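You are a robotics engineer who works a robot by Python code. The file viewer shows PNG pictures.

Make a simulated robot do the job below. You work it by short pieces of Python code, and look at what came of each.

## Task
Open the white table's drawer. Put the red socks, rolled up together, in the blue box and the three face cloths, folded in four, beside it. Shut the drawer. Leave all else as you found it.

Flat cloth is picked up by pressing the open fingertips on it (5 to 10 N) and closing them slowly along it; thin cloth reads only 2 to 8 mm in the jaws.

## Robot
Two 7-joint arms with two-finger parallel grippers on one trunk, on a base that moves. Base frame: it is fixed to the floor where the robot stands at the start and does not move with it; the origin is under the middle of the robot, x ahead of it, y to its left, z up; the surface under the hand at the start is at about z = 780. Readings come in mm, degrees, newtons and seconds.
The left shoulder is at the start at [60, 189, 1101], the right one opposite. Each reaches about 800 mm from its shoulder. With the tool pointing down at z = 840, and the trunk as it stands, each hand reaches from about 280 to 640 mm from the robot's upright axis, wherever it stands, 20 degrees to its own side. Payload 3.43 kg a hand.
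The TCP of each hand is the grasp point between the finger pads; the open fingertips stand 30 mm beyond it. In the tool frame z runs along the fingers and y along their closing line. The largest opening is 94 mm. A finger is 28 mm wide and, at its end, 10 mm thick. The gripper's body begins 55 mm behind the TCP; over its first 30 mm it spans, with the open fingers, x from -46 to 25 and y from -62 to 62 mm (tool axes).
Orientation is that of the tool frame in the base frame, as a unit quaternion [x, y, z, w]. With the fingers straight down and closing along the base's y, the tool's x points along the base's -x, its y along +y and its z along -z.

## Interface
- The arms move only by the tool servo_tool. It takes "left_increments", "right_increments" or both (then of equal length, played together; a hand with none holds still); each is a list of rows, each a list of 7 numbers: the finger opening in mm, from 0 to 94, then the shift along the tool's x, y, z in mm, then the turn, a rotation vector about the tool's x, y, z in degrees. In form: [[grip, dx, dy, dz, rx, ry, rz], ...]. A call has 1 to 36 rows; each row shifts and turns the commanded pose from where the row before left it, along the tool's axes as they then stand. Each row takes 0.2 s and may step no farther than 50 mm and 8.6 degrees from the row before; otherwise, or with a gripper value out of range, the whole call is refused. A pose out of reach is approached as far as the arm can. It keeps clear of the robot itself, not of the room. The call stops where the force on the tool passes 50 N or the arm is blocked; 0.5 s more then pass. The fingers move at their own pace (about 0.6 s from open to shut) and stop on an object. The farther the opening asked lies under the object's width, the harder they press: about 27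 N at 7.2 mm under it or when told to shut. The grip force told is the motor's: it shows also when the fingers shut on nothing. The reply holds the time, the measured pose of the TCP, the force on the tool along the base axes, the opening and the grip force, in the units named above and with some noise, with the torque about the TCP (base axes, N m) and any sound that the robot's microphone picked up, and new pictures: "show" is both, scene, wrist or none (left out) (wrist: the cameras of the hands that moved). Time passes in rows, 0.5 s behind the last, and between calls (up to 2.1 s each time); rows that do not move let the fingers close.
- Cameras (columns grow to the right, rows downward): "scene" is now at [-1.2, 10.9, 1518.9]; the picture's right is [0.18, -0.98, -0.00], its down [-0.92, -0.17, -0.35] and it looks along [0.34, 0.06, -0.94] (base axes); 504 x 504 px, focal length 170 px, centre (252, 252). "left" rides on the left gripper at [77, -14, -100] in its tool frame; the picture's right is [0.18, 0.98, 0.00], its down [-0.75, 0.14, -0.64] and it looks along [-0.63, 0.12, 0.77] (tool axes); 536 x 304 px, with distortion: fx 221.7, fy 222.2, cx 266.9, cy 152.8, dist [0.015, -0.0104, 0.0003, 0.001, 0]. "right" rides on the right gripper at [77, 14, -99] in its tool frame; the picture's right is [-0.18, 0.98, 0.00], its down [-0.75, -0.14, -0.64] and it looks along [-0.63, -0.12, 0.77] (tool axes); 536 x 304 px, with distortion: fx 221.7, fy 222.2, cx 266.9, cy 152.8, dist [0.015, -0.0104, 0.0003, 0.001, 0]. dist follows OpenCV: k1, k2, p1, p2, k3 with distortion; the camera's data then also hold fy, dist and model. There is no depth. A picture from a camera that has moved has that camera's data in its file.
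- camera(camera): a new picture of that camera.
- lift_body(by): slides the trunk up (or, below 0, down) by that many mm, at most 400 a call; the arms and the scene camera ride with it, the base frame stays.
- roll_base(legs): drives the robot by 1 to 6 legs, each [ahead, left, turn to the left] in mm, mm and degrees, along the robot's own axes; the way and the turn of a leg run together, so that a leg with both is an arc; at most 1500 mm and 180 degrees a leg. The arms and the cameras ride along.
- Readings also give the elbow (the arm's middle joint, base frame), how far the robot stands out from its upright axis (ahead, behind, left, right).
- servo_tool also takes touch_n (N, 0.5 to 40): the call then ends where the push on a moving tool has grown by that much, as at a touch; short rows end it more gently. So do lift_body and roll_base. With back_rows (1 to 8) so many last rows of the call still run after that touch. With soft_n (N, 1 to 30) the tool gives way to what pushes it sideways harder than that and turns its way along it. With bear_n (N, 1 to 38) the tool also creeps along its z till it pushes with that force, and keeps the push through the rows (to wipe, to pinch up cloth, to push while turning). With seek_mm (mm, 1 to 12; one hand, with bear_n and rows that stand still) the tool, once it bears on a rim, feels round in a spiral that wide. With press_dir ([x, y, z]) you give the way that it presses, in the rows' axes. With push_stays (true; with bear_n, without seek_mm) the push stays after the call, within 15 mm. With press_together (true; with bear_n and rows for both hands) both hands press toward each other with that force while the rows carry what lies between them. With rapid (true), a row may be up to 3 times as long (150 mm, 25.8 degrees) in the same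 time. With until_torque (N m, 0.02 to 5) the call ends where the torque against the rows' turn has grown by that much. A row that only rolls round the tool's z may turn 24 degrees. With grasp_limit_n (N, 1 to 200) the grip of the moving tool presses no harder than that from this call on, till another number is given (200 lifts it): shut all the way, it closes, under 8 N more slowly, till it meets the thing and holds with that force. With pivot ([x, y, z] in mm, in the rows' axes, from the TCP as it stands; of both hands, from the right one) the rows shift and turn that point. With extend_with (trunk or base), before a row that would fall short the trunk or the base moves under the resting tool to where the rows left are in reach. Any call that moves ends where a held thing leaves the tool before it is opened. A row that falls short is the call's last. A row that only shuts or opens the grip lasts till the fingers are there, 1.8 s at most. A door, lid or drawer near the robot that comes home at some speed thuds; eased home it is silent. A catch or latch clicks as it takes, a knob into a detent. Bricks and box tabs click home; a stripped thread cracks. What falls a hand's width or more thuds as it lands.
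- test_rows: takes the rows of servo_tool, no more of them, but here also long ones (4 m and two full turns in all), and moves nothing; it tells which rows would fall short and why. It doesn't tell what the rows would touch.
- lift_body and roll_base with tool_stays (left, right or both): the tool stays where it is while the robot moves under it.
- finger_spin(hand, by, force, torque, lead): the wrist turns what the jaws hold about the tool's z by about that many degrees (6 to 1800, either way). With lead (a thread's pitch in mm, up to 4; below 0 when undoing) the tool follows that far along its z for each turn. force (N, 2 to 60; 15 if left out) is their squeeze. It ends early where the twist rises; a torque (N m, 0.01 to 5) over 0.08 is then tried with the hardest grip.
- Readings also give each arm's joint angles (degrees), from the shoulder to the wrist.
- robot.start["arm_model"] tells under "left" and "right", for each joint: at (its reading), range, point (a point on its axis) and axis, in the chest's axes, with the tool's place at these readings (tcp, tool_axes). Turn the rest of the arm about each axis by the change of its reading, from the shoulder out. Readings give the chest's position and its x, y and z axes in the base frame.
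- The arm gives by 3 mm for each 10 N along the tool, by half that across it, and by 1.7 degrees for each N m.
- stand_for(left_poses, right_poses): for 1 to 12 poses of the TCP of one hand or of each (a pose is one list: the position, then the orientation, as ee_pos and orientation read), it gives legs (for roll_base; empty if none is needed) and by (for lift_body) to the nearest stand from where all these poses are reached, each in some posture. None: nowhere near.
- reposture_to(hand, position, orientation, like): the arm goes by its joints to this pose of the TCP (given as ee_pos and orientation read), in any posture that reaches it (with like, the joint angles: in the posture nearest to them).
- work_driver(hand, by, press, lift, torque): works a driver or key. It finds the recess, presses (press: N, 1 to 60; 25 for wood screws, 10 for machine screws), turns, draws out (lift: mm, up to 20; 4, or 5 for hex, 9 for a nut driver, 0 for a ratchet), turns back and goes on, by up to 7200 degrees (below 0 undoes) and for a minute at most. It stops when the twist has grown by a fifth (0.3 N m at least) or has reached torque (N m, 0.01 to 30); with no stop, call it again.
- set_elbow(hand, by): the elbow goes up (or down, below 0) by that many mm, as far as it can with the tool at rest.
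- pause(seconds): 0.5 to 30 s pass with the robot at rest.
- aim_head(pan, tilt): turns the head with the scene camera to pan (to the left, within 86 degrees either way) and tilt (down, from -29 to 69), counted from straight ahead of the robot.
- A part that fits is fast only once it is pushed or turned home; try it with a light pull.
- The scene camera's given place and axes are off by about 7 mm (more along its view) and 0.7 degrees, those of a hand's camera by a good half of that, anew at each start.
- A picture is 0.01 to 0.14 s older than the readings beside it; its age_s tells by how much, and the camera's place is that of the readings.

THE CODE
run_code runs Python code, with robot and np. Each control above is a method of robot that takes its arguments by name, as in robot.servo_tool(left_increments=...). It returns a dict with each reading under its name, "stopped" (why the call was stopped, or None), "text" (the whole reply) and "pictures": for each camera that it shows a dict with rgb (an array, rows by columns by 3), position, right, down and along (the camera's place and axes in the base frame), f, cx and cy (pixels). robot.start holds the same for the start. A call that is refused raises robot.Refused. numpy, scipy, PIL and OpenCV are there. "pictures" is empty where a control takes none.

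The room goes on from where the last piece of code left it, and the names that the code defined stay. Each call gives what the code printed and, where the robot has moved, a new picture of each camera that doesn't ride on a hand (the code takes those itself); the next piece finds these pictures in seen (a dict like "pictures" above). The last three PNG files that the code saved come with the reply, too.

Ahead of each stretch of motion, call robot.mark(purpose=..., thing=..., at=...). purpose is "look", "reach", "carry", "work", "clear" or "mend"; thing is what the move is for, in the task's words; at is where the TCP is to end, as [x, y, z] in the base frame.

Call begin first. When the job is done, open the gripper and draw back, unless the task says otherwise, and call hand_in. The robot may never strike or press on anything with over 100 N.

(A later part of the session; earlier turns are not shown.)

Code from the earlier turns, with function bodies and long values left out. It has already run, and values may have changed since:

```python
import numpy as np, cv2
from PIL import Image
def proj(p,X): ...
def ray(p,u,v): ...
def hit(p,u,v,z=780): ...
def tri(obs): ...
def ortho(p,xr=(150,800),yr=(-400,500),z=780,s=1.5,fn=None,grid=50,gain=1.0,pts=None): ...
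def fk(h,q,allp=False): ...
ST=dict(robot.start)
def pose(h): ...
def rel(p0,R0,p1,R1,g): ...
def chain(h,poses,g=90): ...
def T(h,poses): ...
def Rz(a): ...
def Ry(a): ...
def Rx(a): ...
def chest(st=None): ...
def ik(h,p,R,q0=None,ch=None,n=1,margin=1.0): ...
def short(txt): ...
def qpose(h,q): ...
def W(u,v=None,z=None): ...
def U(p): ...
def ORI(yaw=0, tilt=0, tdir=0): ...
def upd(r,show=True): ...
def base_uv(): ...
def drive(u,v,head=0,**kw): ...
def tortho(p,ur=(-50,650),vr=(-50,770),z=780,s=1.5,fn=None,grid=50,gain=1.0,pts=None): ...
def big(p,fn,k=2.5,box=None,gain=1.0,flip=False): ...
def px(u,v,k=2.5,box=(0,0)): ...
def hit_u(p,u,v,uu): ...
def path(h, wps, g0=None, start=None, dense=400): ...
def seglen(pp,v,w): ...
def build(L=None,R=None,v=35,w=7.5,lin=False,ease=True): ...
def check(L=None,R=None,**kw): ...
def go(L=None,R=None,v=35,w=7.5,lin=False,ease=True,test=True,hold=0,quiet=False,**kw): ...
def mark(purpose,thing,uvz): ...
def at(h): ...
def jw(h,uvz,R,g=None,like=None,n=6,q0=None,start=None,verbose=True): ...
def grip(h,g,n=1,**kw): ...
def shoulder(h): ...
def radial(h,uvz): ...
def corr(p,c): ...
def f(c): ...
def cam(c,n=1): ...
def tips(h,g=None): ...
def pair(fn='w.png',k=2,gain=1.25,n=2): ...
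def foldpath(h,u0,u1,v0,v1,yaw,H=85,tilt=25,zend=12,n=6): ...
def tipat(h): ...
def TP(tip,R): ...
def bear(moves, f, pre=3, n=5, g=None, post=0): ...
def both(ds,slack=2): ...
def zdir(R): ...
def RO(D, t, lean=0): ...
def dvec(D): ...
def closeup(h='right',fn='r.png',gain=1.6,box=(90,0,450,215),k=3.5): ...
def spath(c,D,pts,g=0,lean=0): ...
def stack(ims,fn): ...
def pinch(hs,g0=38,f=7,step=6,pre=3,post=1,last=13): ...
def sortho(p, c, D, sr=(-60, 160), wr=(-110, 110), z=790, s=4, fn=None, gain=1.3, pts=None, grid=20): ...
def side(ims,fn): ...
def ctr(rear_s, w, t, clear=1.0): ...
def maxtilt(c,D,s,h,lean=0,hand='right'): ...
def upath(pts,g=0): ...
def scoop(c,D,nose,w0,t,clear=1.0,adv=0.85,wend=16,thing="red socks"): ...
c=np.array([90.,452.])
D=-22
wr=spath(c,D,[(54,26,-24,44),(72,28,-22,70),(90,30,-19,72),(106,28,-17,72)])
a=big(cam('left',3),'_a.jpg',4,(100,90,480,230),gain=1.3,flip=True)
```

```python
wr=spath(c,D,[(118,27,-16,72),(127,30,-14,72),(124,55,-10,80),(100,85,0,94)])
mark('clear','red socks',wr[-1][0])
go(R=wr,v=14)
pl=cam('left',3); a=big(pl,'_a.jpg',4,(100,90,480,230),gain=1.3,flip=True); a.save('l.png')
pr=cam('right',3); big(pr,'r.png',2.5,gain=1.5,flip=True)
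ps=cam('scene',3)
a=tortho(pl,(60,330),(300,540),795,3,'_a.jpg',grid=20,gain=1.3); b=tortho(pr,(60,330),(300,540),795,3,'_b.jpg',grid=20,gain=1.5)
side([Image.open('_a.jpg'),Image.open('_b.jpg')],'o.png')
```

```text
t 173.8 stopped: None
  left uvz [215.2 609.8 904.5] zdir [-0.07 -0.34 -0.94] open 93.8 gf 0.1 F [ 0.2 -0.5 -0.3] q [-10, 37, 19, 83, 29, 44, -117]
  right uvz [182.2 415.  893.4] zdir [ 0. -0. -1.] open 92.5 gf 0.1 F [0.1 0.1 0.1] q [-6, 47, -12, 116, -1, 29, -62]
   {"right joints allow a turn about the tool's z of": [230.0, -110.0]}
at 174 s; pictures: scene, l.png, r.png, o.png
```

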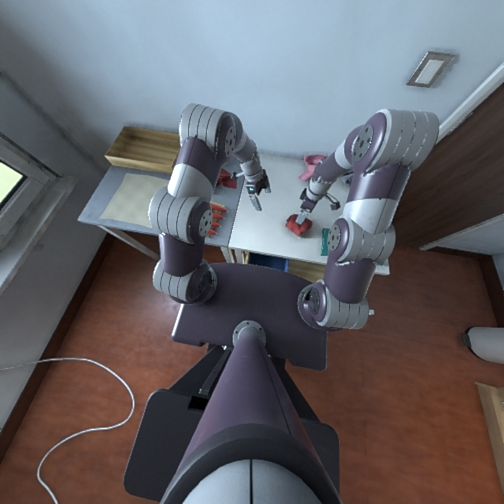

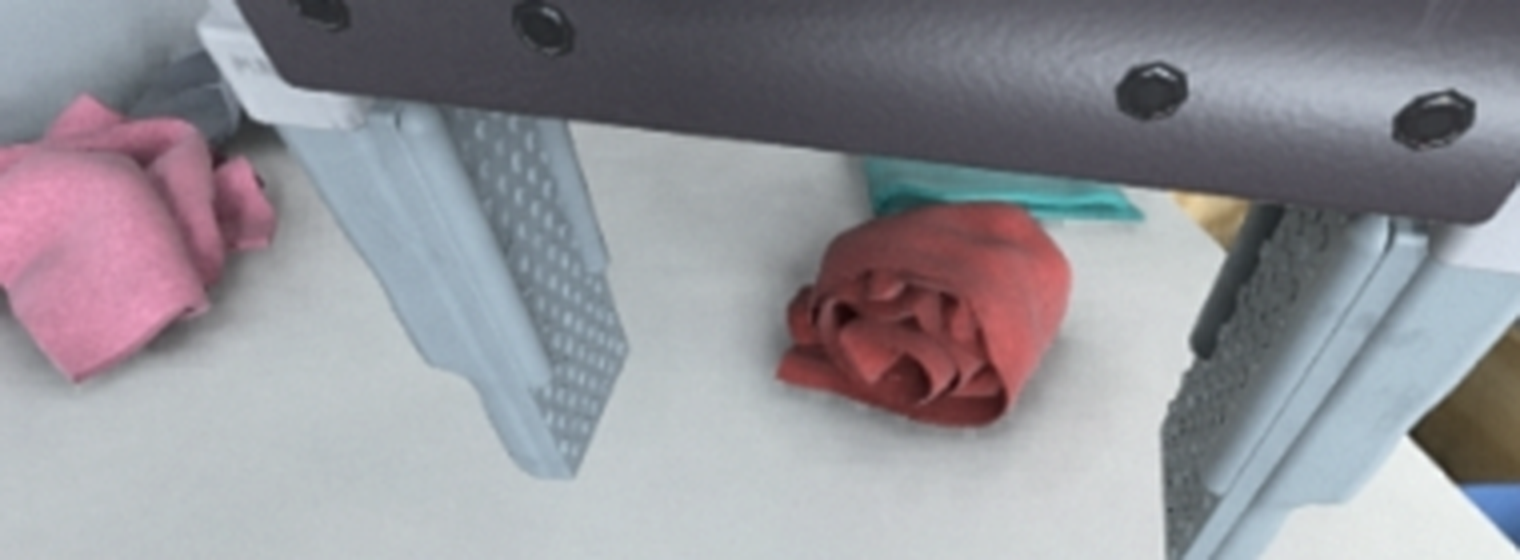

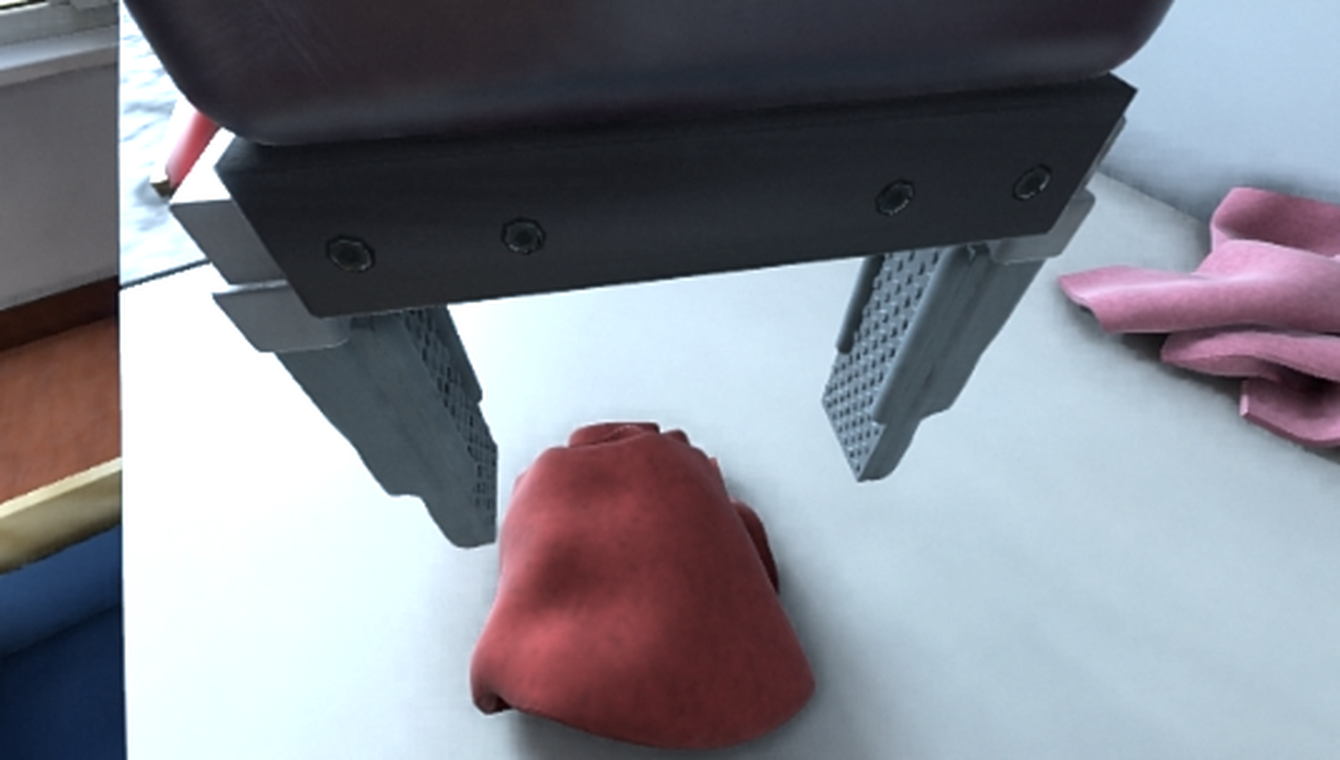

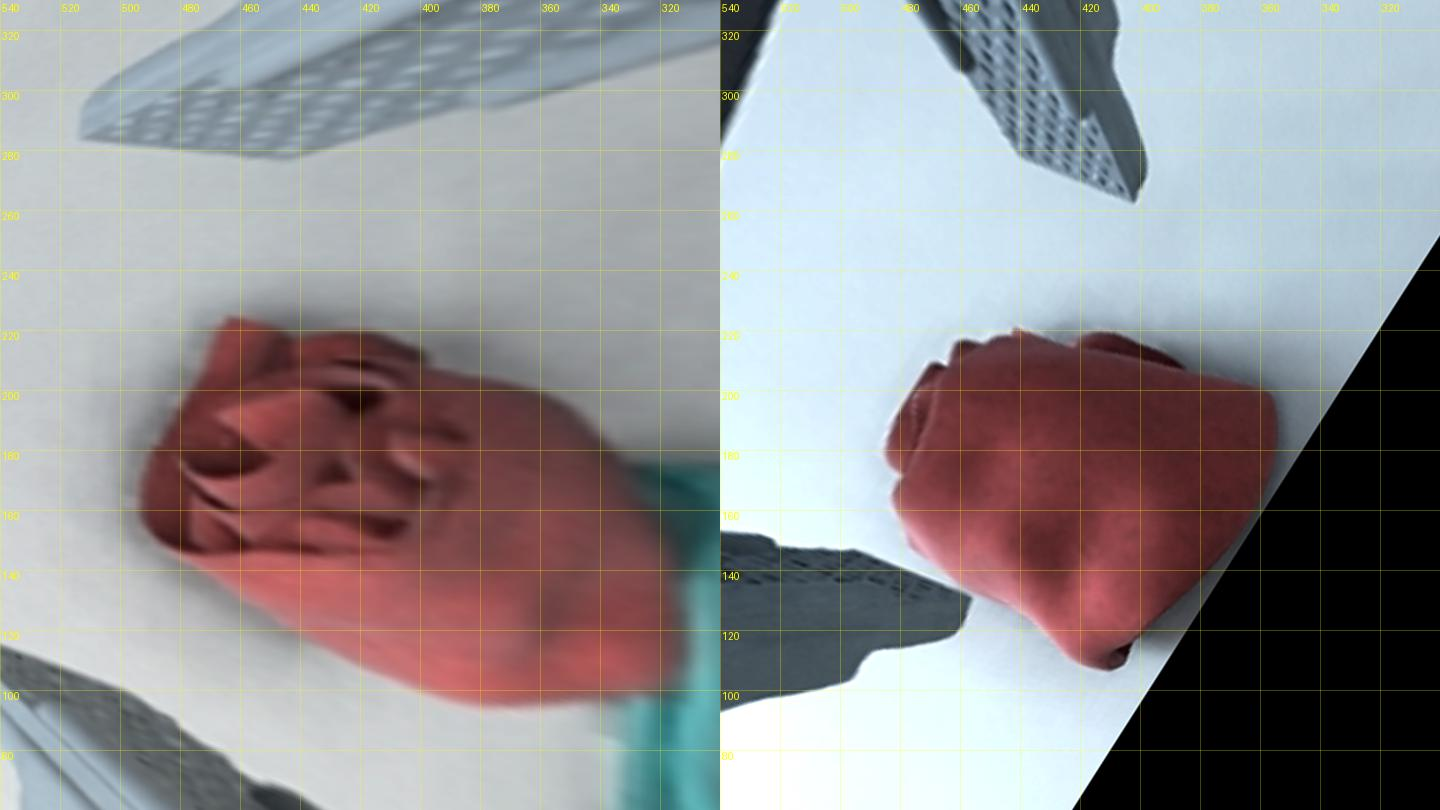

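```python
c=np.array([180.,436.]); D=-22
wr=spath(c,D,[(0,58,0,94),(0,25,0,94),(0,2.5,0,94)])
mark('reach','red socks',wr[-1][0])
go(R=wr,v=18)
a=big(cam('left',2),'_a.jpg',4,(100,90,480,230),gain=1.3,flip=True); a.save('l.png')
pr=closeup(box=(60,0,480,240),k=3)
```

```text
t 175.4 stopped: None
  left uvz [214.6 610.1 904.6] zdir [-0.06 -0.34 -0.94] open 93.8 gf 0.0 F [ 0.3 -0.4 -0.2] q [-10, 37, 19, 83, 29, 44, -117]
  right uvz [179.7 436.  813.7] zdir [-0.  0. -1.] open 92.5 gf 0.1 F [0.2 0.1 5.6] q [-8, 57, -8, 111, 1, 20, -60]
   {"right joints allow a turn about the tool's z of": [230.0, -110.0]}
at 176 s; pictures: scene, l.png, r.png
```

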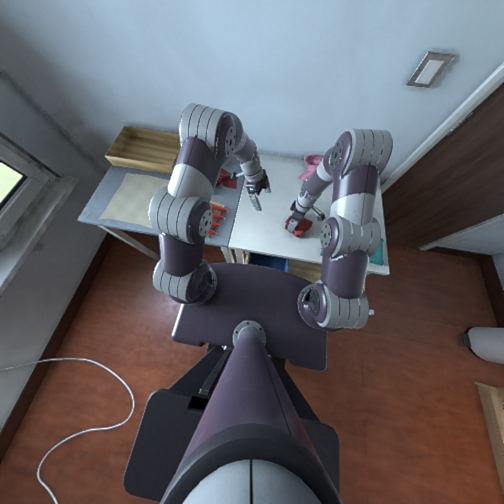

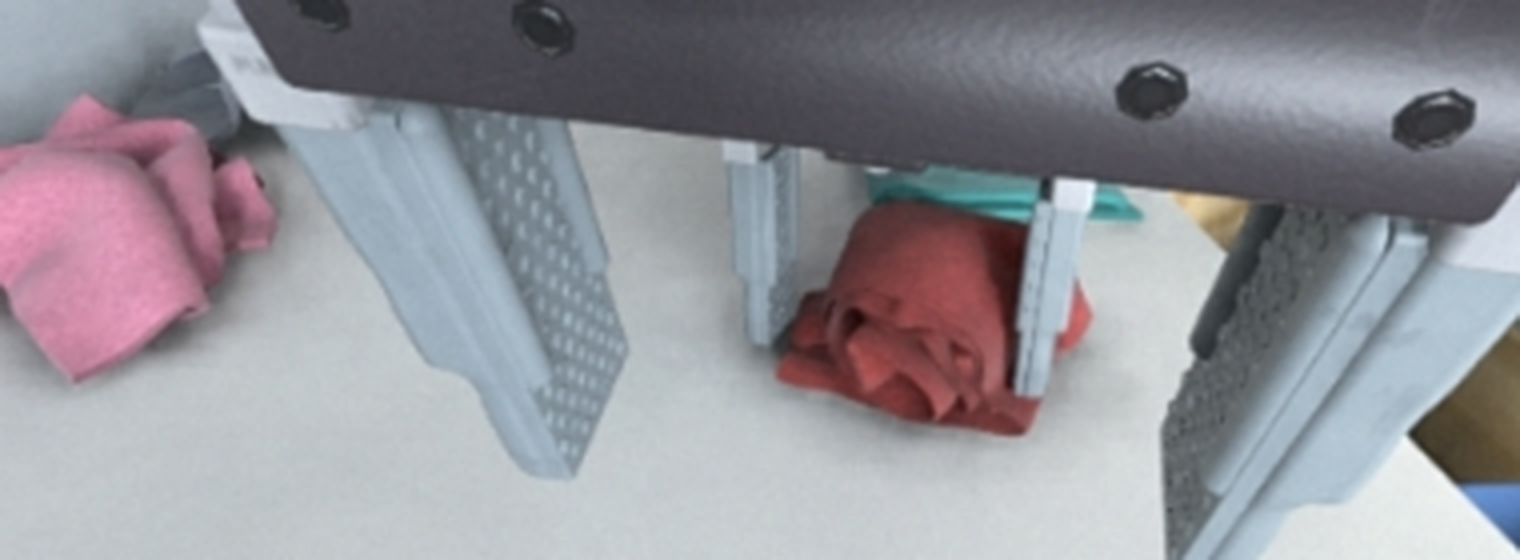

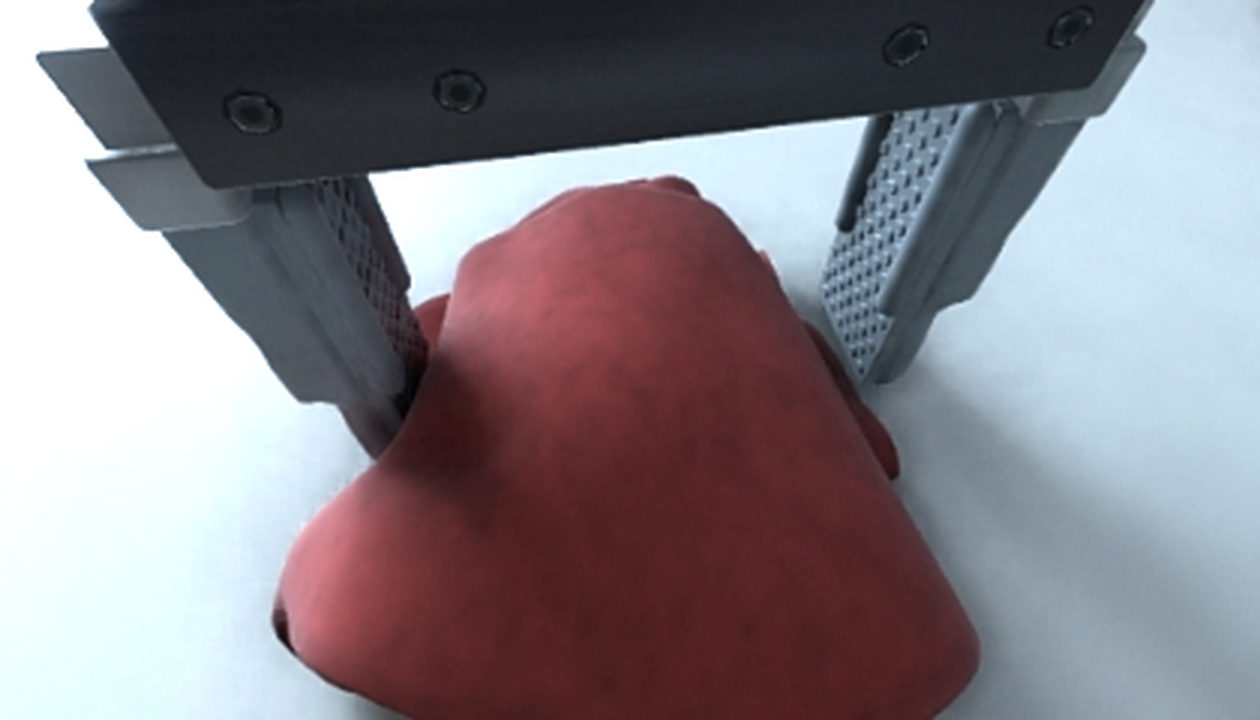

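```python
wr=spath(c,D,[(-1,4.5,-3,82),(-2,4,-3.5,68),(-3,4,-4,54),(-4,4,-4,42),(-4,4,-4,32)])
mark('reach','red socks',wr[-1][0])
rows,_=build(R=wr,v=1.3,w=3,lin=True,ease=False); print(len(rows['right_increments']),[round(r[0]) for r in rows['right_increments']])
```

```text
4 [83, 68, 51, 32]
at 176 s; pictures: none, as the robot has not moved
```

```python
go(R=wr,v=1.0,w=3,lin=True,ease=False,hold=1)
a=big(cam('left',2),'_a.jpg',4,(100,90,480,230),gain=1.3,flip=True); a.save('l.png')
pr=closeup(box=(60,0,480,240),k=3)
```

```text
t 178.2 stopped: None
  left uvz [214.7 610.1 904.6] zdir [-0.06 -0.34 -0.94] open 93.8 gf 0.1 F [ 0.3 -0.1 -0.2] q [-10, 37, 19, 83, 29, 44, -117]
  right uvz [179.1 436.3 812.7] zdir [-0.06  0.03 -1.  ] open 32.6 gf 4.3 F [-0.7  0.3  5.9] q [-8, 58, -8, 108, 5, 25, -65]
   {"right joints allow a turn about the tool's z of": [230.0, -100.0]}
at 178 s; pictures: scene, l.png, r.png
```

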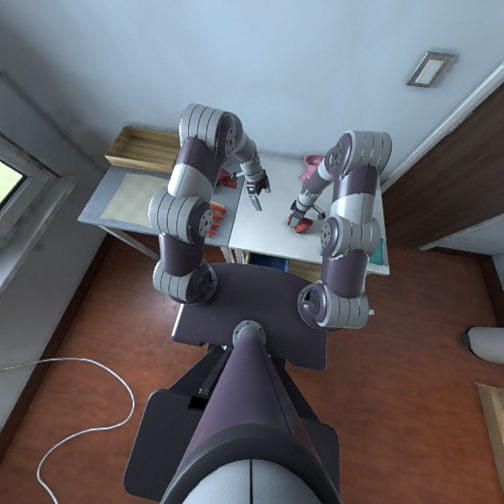

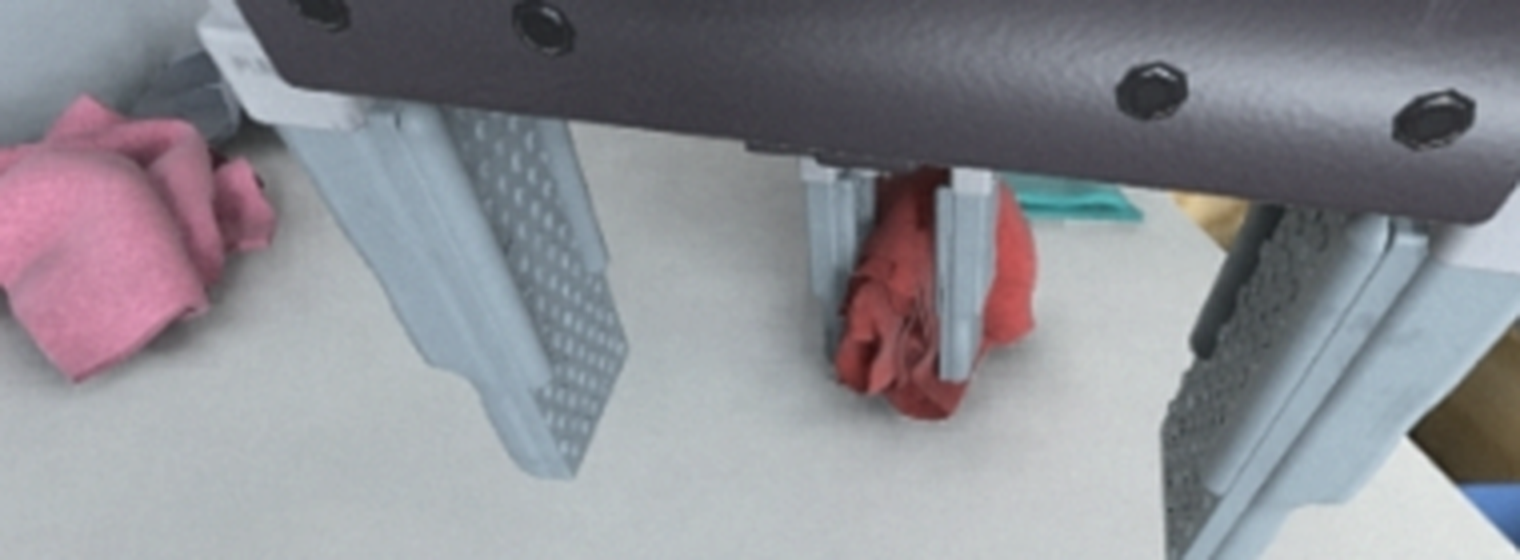

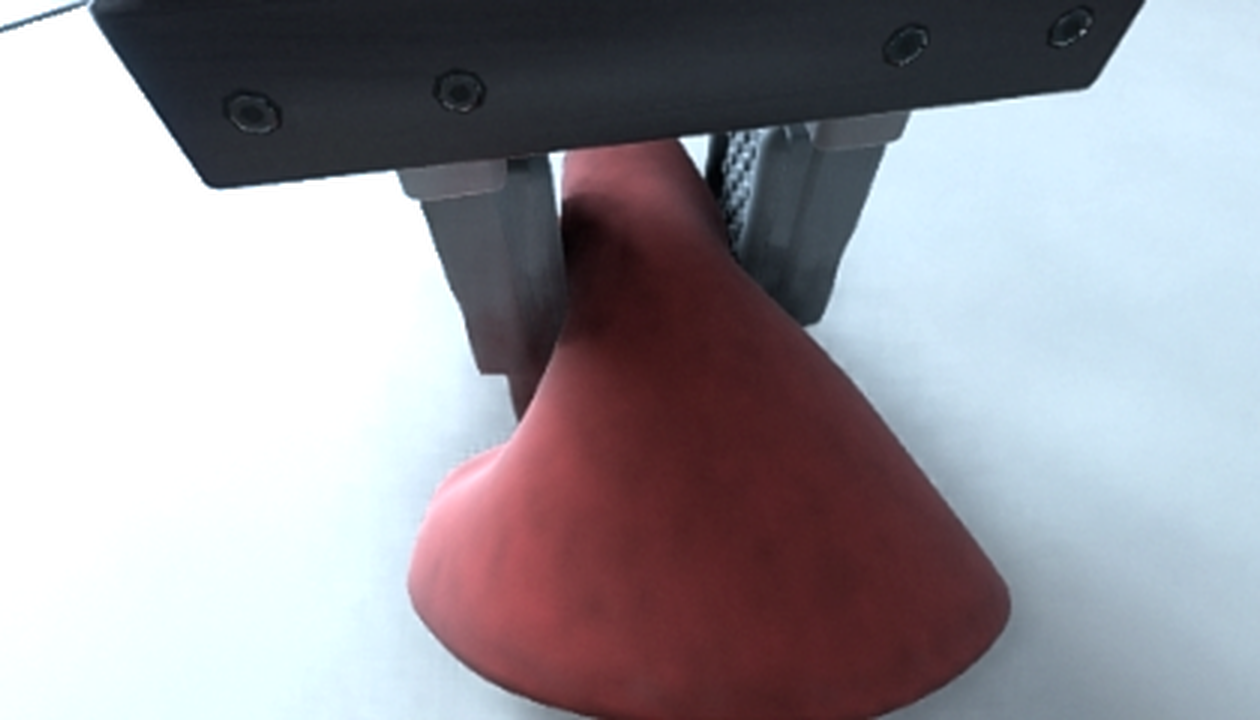

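```python
wr=spath(c,D,[(-4,7,-4,27),(-8,30,-3,27),(-22,62,0,27)])
mark('carry','red socks',wr[-1][0])
go(R=wr,v=12)
a=big(cam('left',2),'_a.jpg',4,(100,70,480,230),gain=1.3,flip=True); a.save('l.png')
pr=closeup(box=(60,0,480,240),k=3)
```

```text
t 179.1 stopped: stopped in row 4 (right hand): the held thing left the tool; the commanded pose is now the measured one
  left uvz [214.7 610.1 904.8] zdir [-0.06 -0.34 -0.94] open 93.8 gf 0.1 F [ 0.1 -0.1  0.2] q [-10, 37, 19, 83, 29, 44, -117]
  right uvz [173.5 438.9 835.8] zdir [-0.05  0.01 -1.  ] open 28.2 gf 3.5 F [-0.1  0.1 -0.2] q [-8, 54, -8, 112, 3, 25, -62]
   {"right joints allow a turn about the tool's z of": [230.0, -110.0]}
at 180 s; pictures: scene, l.png, r.png
```

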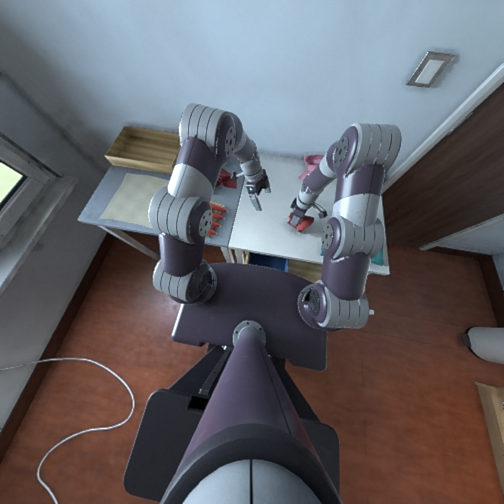

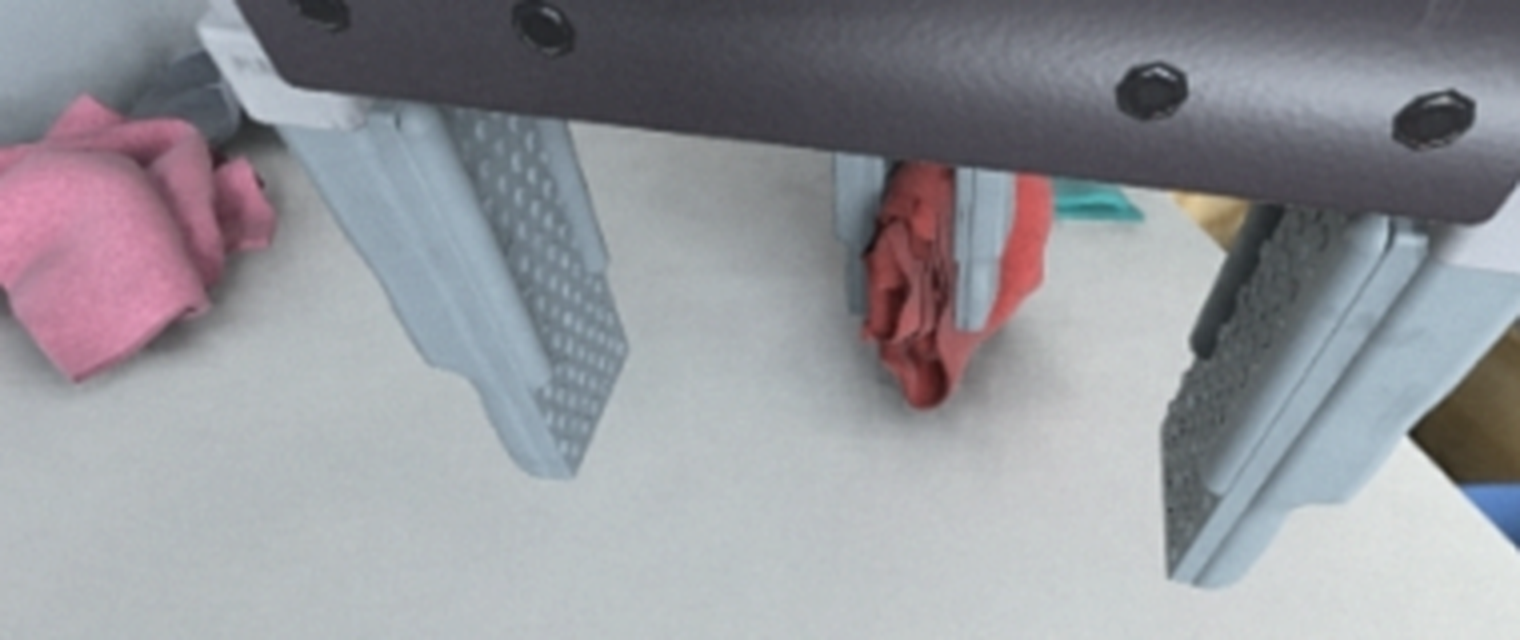

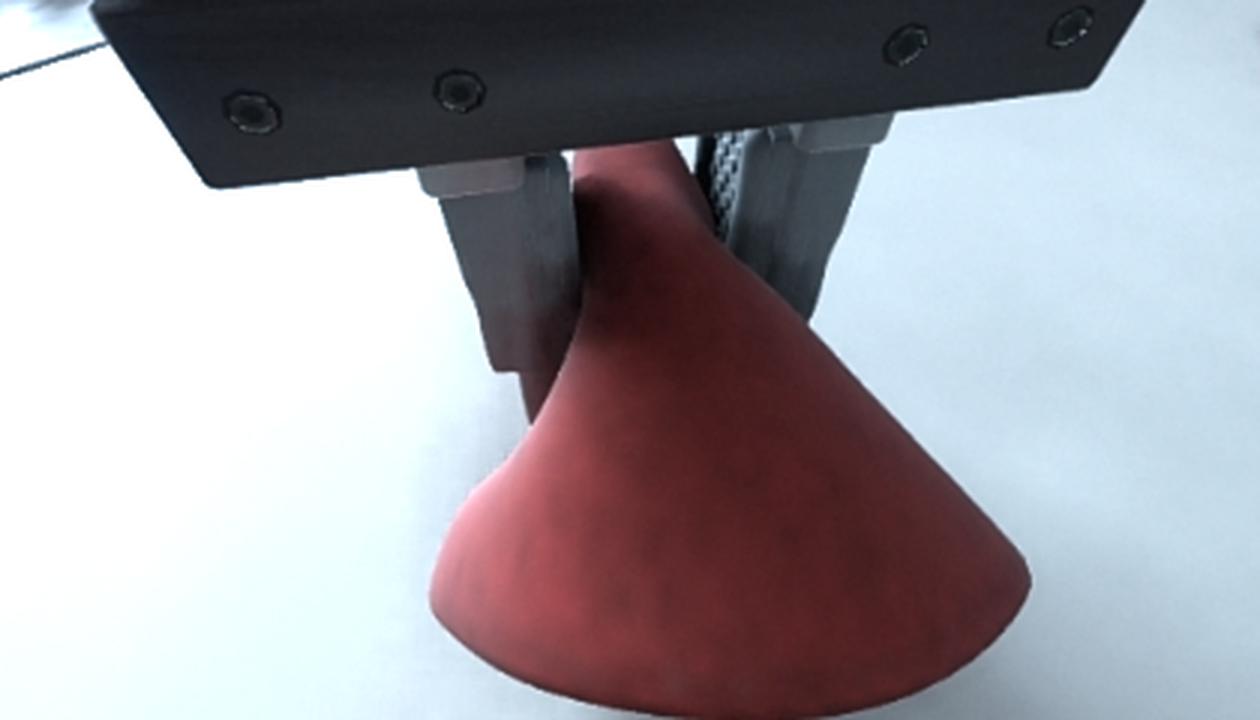

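```python
Rr=RO(-10,0)
wr=[(np.array([165,447,875.]),RO(-20,0),27),(np.array([140,485,895.]),Rr,27)]
wl=[(np.array([190,700,935.]),ORI(-100,15,-100),94),(np.array([140,835,950.]),ORI(-92,8,-100),94)]
check(L=wl,R=wr,v=25)
mark('carry','red socks',wr[-1][0])
go(L=wl,R=wr,v=30)
pl,pr=pair()
```

```text
11 rows: every row is in reach
t 183.2 stopped: None
  left uvz [140.7 834.3 950.3] zdir [-0.03 -0.14 -0.99] open 93.8 gf 0.0 F [ 0.3 -0.  -0.1] q [16, 19, 22, 101, 10, 42, -116]
  right uvz [139.7 485.5 894.9] zdir [-0.  0. -1.] open 28.2 gf 3.8 F [ 0.1 -0.1 -0.2] q [-17, 42, -8, 121, 0, 26, -64]
   {"left joints allow a turn about the tool's z of": [50.0, -290.0], "right joints allow a turn about the tool's z of": [230.0, -110.0]}
at 183 s; pictures: scene, w.png
```

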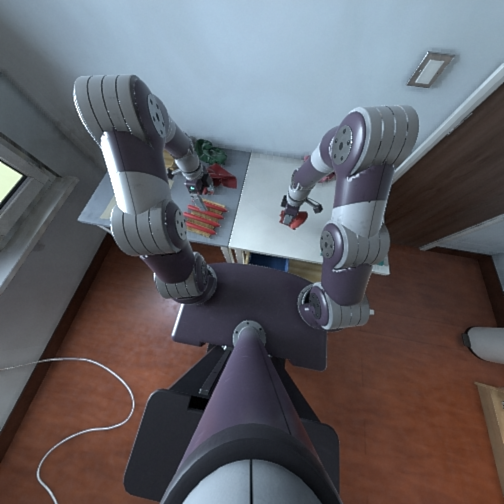

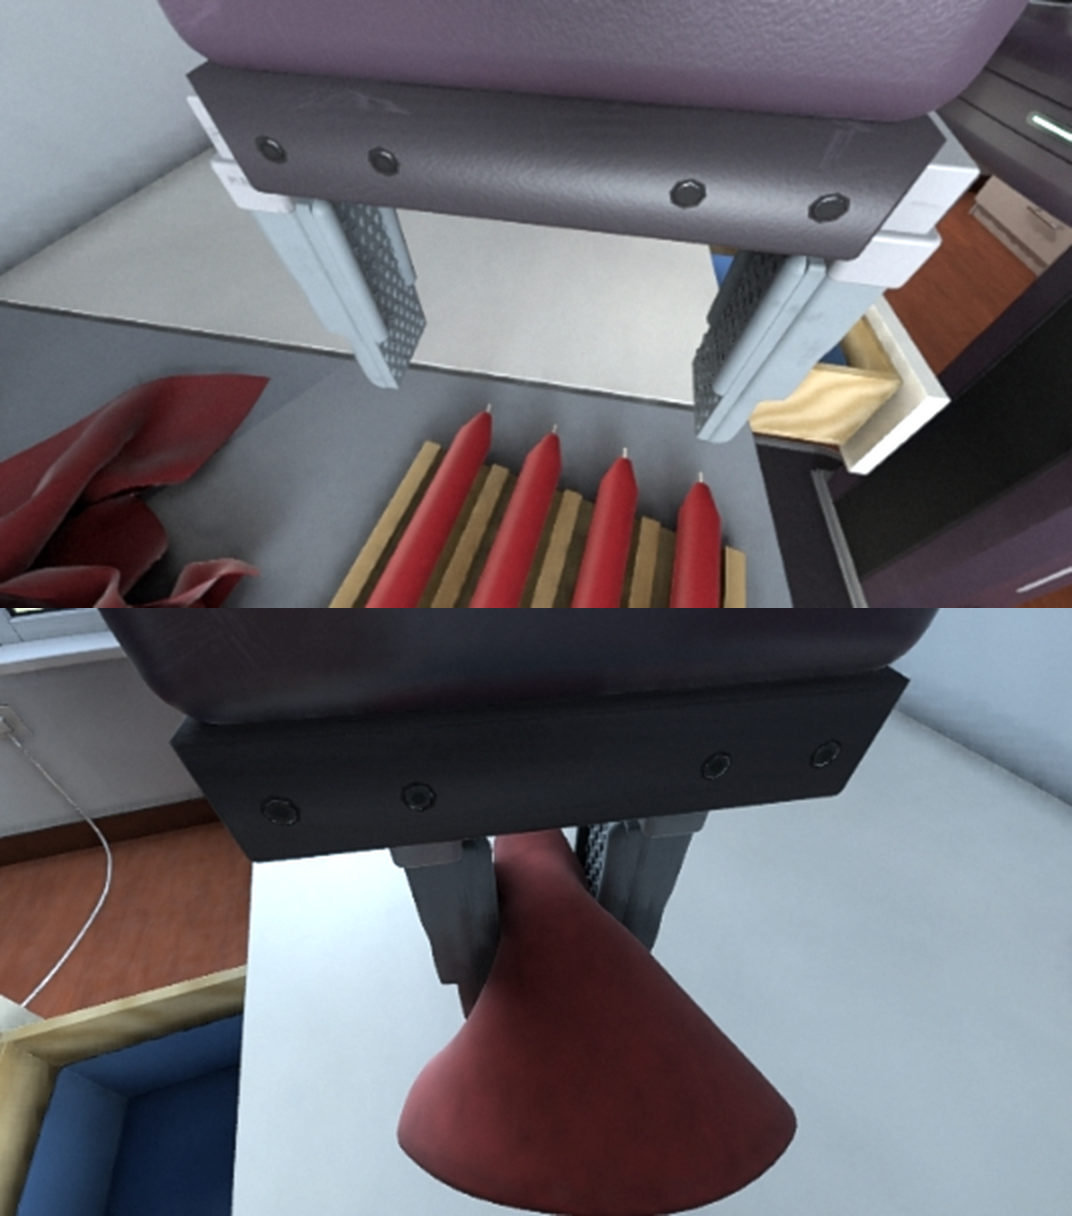

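```python
mark('carry','red socks',(-40,355,895))
drive(-455,430,0)
print(at('left'),at('right'))
ps=cam('scene',3); big(ps,'s.png',2)
pl,pr=pair()
```

```text
t 185.1 stopped: None
  left uvz [-40.9 703.1 948.9] zdir [-0.03 -0.14 -0.99] open 93.8 gf 0.1 F [0.3 0.1 0. ] q [16, 19, 22, 101, 11, 42, -117]
  right uvz [-42.7 354.5 894.1] zdir [-0.  0. -1.] open 28.2 gf 3.5 F [ 0.8  0.1 -0.4] q [-17, 42, -8, 121, 0, 25, -63]
base [-461.7  436.3    0. ] stands [480.0, 250.0, 390.0, 270.0] chest z 1098.7
[-40.89921144 703.12684098 948.9       ] [-42.68393713 354.50272426 894.1       ]
at 185 s; pictures: scene, s.png, w.png
```

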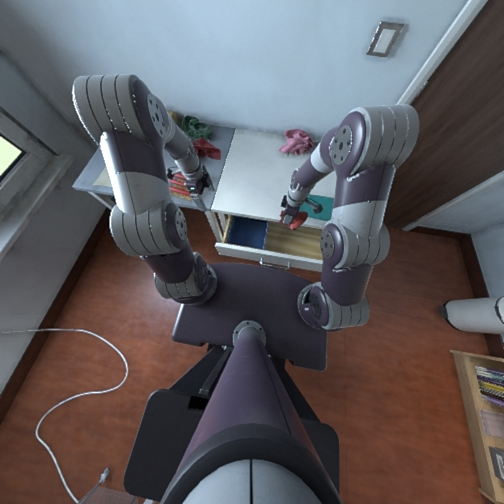

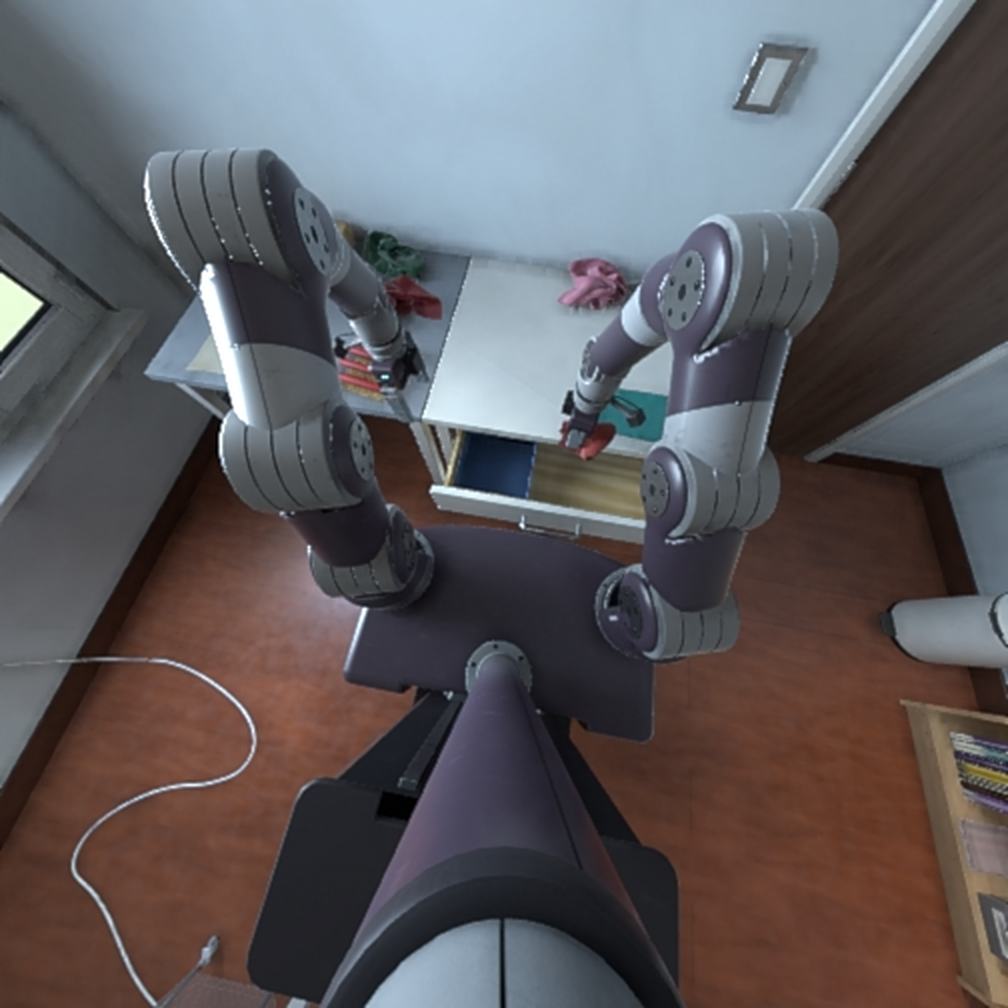

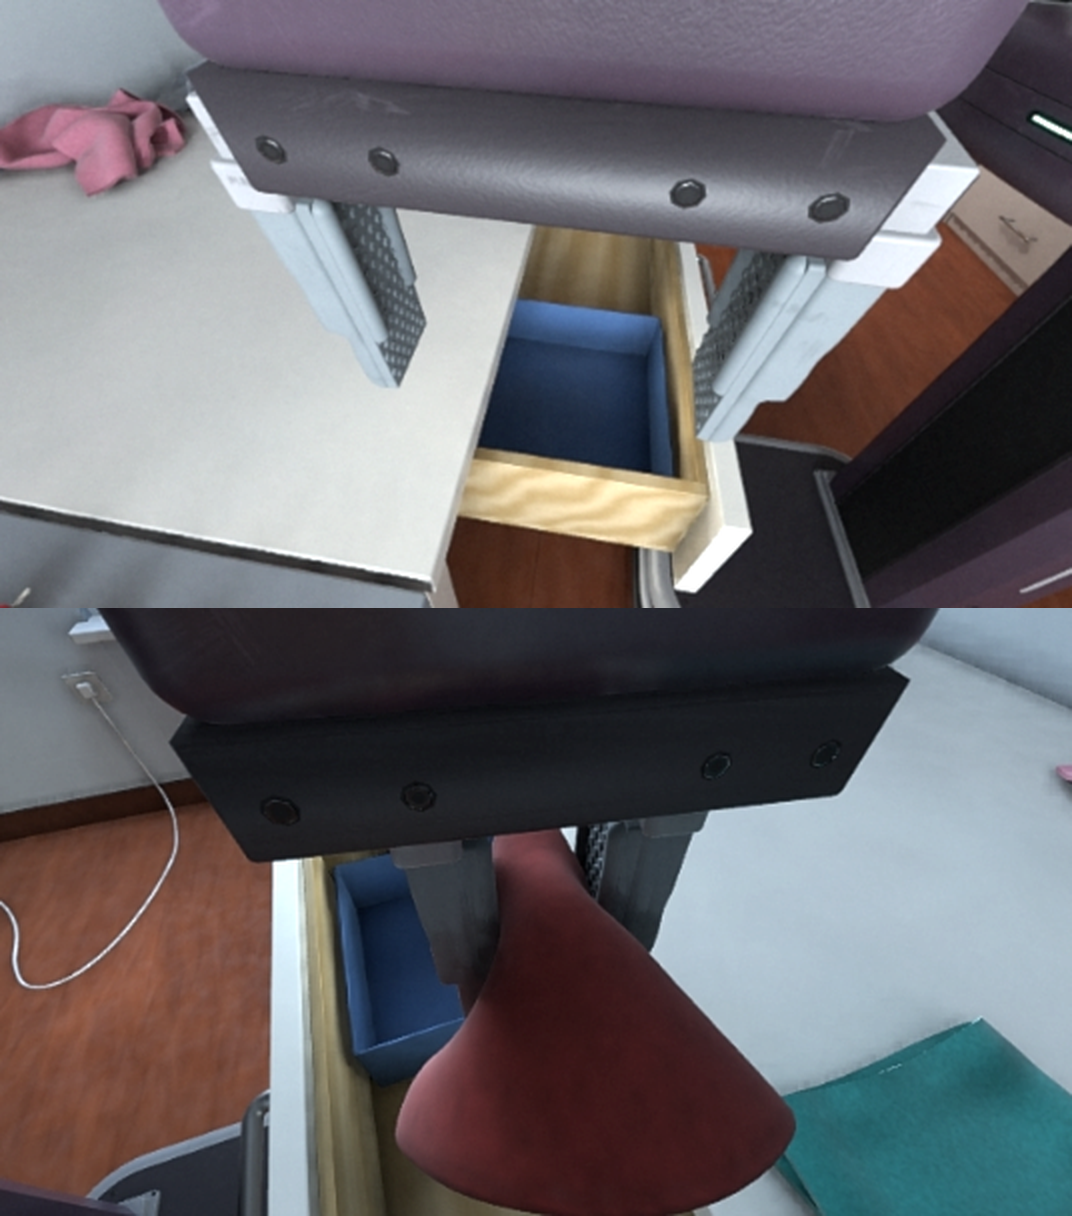

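```python
def fl(x,y,k=2): return (536-x/k-0.5,304-y/k-0.5)
print('box top FR',tri([(pl,*fl(660,317)),(pr,*fl(357,447))]))
print('box bottom FR',tri([(pl,*fl(645,356)),(pr,*fl(380,475))]))
for nm,p,xy,z in (('table FL corner',pl,(430,581),780),('table edge',pl,(533,226),780),('drawer front top inner L',pl,(723,528),748),('drawer front outer L',pl,(750,530),748),('wood inner FL',pl,(688,483),735),('box FL top (right cam)',pr,(335,257),720),('box FL bottom',pr,(357,300),645)):
    h=hit(p,*fl(*xy),z); print(nm,np.round(h),np.round(U(h)))
a=tortho(pl,(-260,100),(280,760),720,2,'_a.jpg',grid=20,gain=1.3); b=tortho(ps,(-260,100),(60,760),720,2,'_b.jpg',grid=50,gain=1.3)
stack([Image.open('_a.jpg'),Image.open('_b.jpg')],'o.png')
```

```text
box top FR (array([170.81581569, 168.98117487, 706.25252727]), [array([ 1.3, -0. ]), array([ 2.3, -0.4])])
box bottom FR (array([172.6339033 , 171.59955568, 644.59562766]), [array([0.3, 0. ]), array([ 0.4, -0.1])])
table FL corner [365. 439. 780.] [ -0. 730. 780.]
table edge [308. 110. 780.] [ -2. 396. 780.]
drawer front top inner L [190. 402. 748.] [-167.  665.  748.]
drawer front outer L [173. 403. 748.] [-184.  663.  748.]
wood inner FL [199. 367. 735.] [-152.  631.  735.]
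box FL top (right cam) [206. 340. 720.] [-140.  606.  720.]
box FL bottom [206. 356. 645.] [-143.  622.  645.]
at 185 s; pictures: o.png
```

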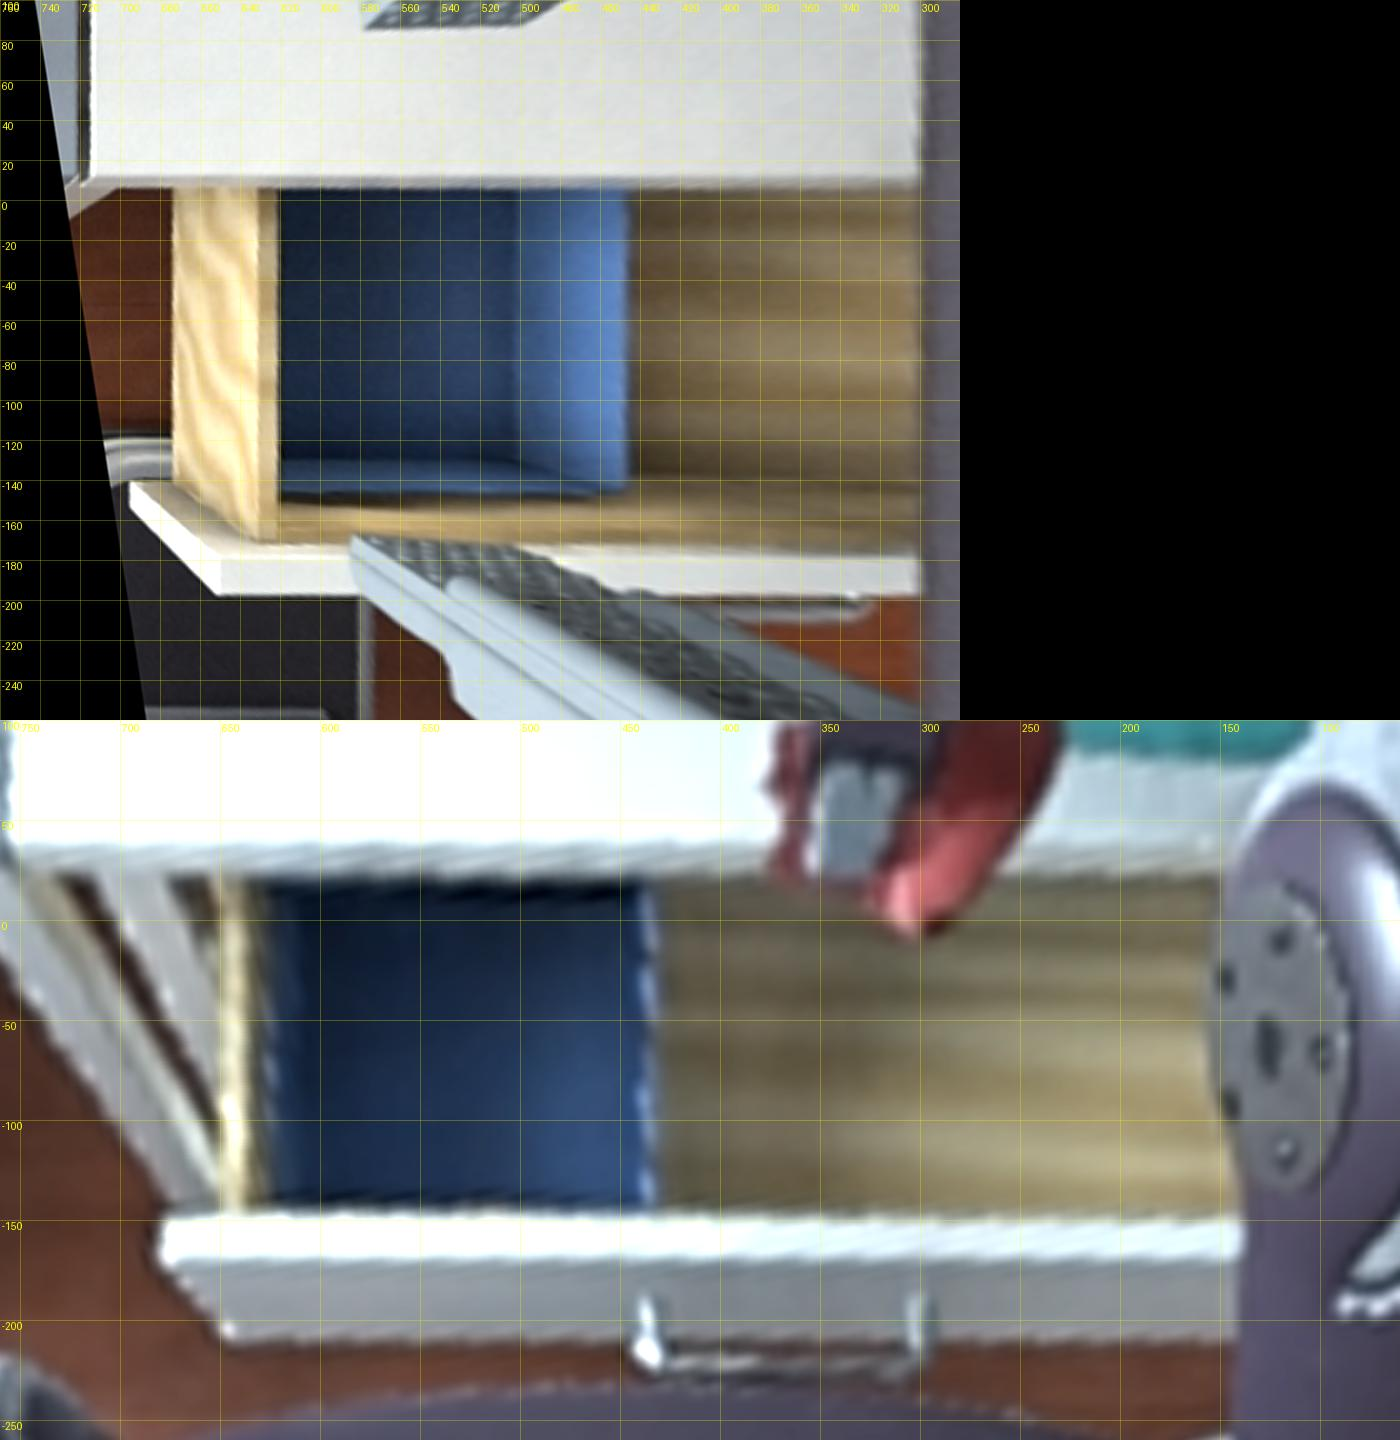

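```python
print(U([170.8,169,706]))
def sel(L=None,R=None,**kw):
    try: return check(L=L,R=R,**kw)
    except Exception as e: print('err',e)
for yaw,t in ((-90,0),(-90,-10),(-90,10)):
    Rl=ORI(yaw,t,0)
    wl=[(TP([-120,668,830],Rl),Rl,20),(TP([-140,664,728],Rl),Rl,0),(TP([-240,664,728],Rl),Rl,0)]
    print(yaw,t); sel(L=wl,lin=True)
Rr=RO(-90,0)
for u in (-75,-100,-125):
    print(u); sel(R=[(np.array([u,480,880.]),RO(-60,0),27),(np.array([u,545,800.]),Rr,27),(TP([u,535,660],RO(-90,-12)),RO(-90,-12),27)])
```

```text
[-147.07713184  431.71050171  706.        ]
-90 0
11 rows: every row is in reach
-90 -10
11 rows: every row is in reach
-90 10
11 rows: left hand would fall short: row 8, 9, 10, 11 (row 8: joint 3, 7 at its end (1 is at the shoulder); short by 20.0 mm and 0.0 degrees; the last pose is in reach with the trunk moved by 100.0 mm; with extend_with the robot looks for a place from which the rows are in reach)
-75
15 rows: every row is in reach
-100
15 rows: every row is in reach
-125
15 rows: every row is in reach
at 185 s; pictures: scene
```

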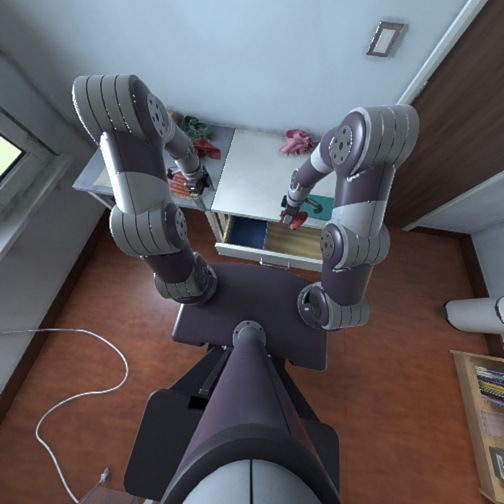

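```python
Rl=ORI(-90,0,0)
wl=[(TP([-115,672,815],Rl),Rl,20),(TP([-136,664,765],Rl),Rl,0),(TP([-142,663,729],Rl),Rl,0)]
mark('reach','drawer',wl[-1][0]); go(L=wl,v=30,quiet=True)
pl=cam('left',2); big(pl,'l.png',2,gain=1.2,flip=True)
print(tipat('left'),ST['left_force'] if 'left_force' in ST else [k for k in ST.keys()])
```

```text
[-143.88752778  662.26296088  729.6       ] ['stopped', 'text', 'time', 'left_ee_pos', 'left_orientation', 'left_ft_force', 'left_moment', 'left_opening', 'left_grip_force', 'left_joint angles', 'left_elbow', 'right_ee_pos', 'right_orientation', 'right_ft_force', 'right_moment', 'right_opening', 'right_grip_force', 'right_joint angles', 'right_elbow', 'trunk travel left (down, up)', 'robot x, y, heading', 'stands out', 'chest position', 'chest axes', 'head pan, tilt', 'pictures', 'arm_model', "left joints allow a turn about the tool's z of", 'left_mean force', 'right_mean force', "right joints allow a turn about the tool's z of", 'stopped in row 4 (right hand)']
at 188 s; pictures: scene, l.png
```

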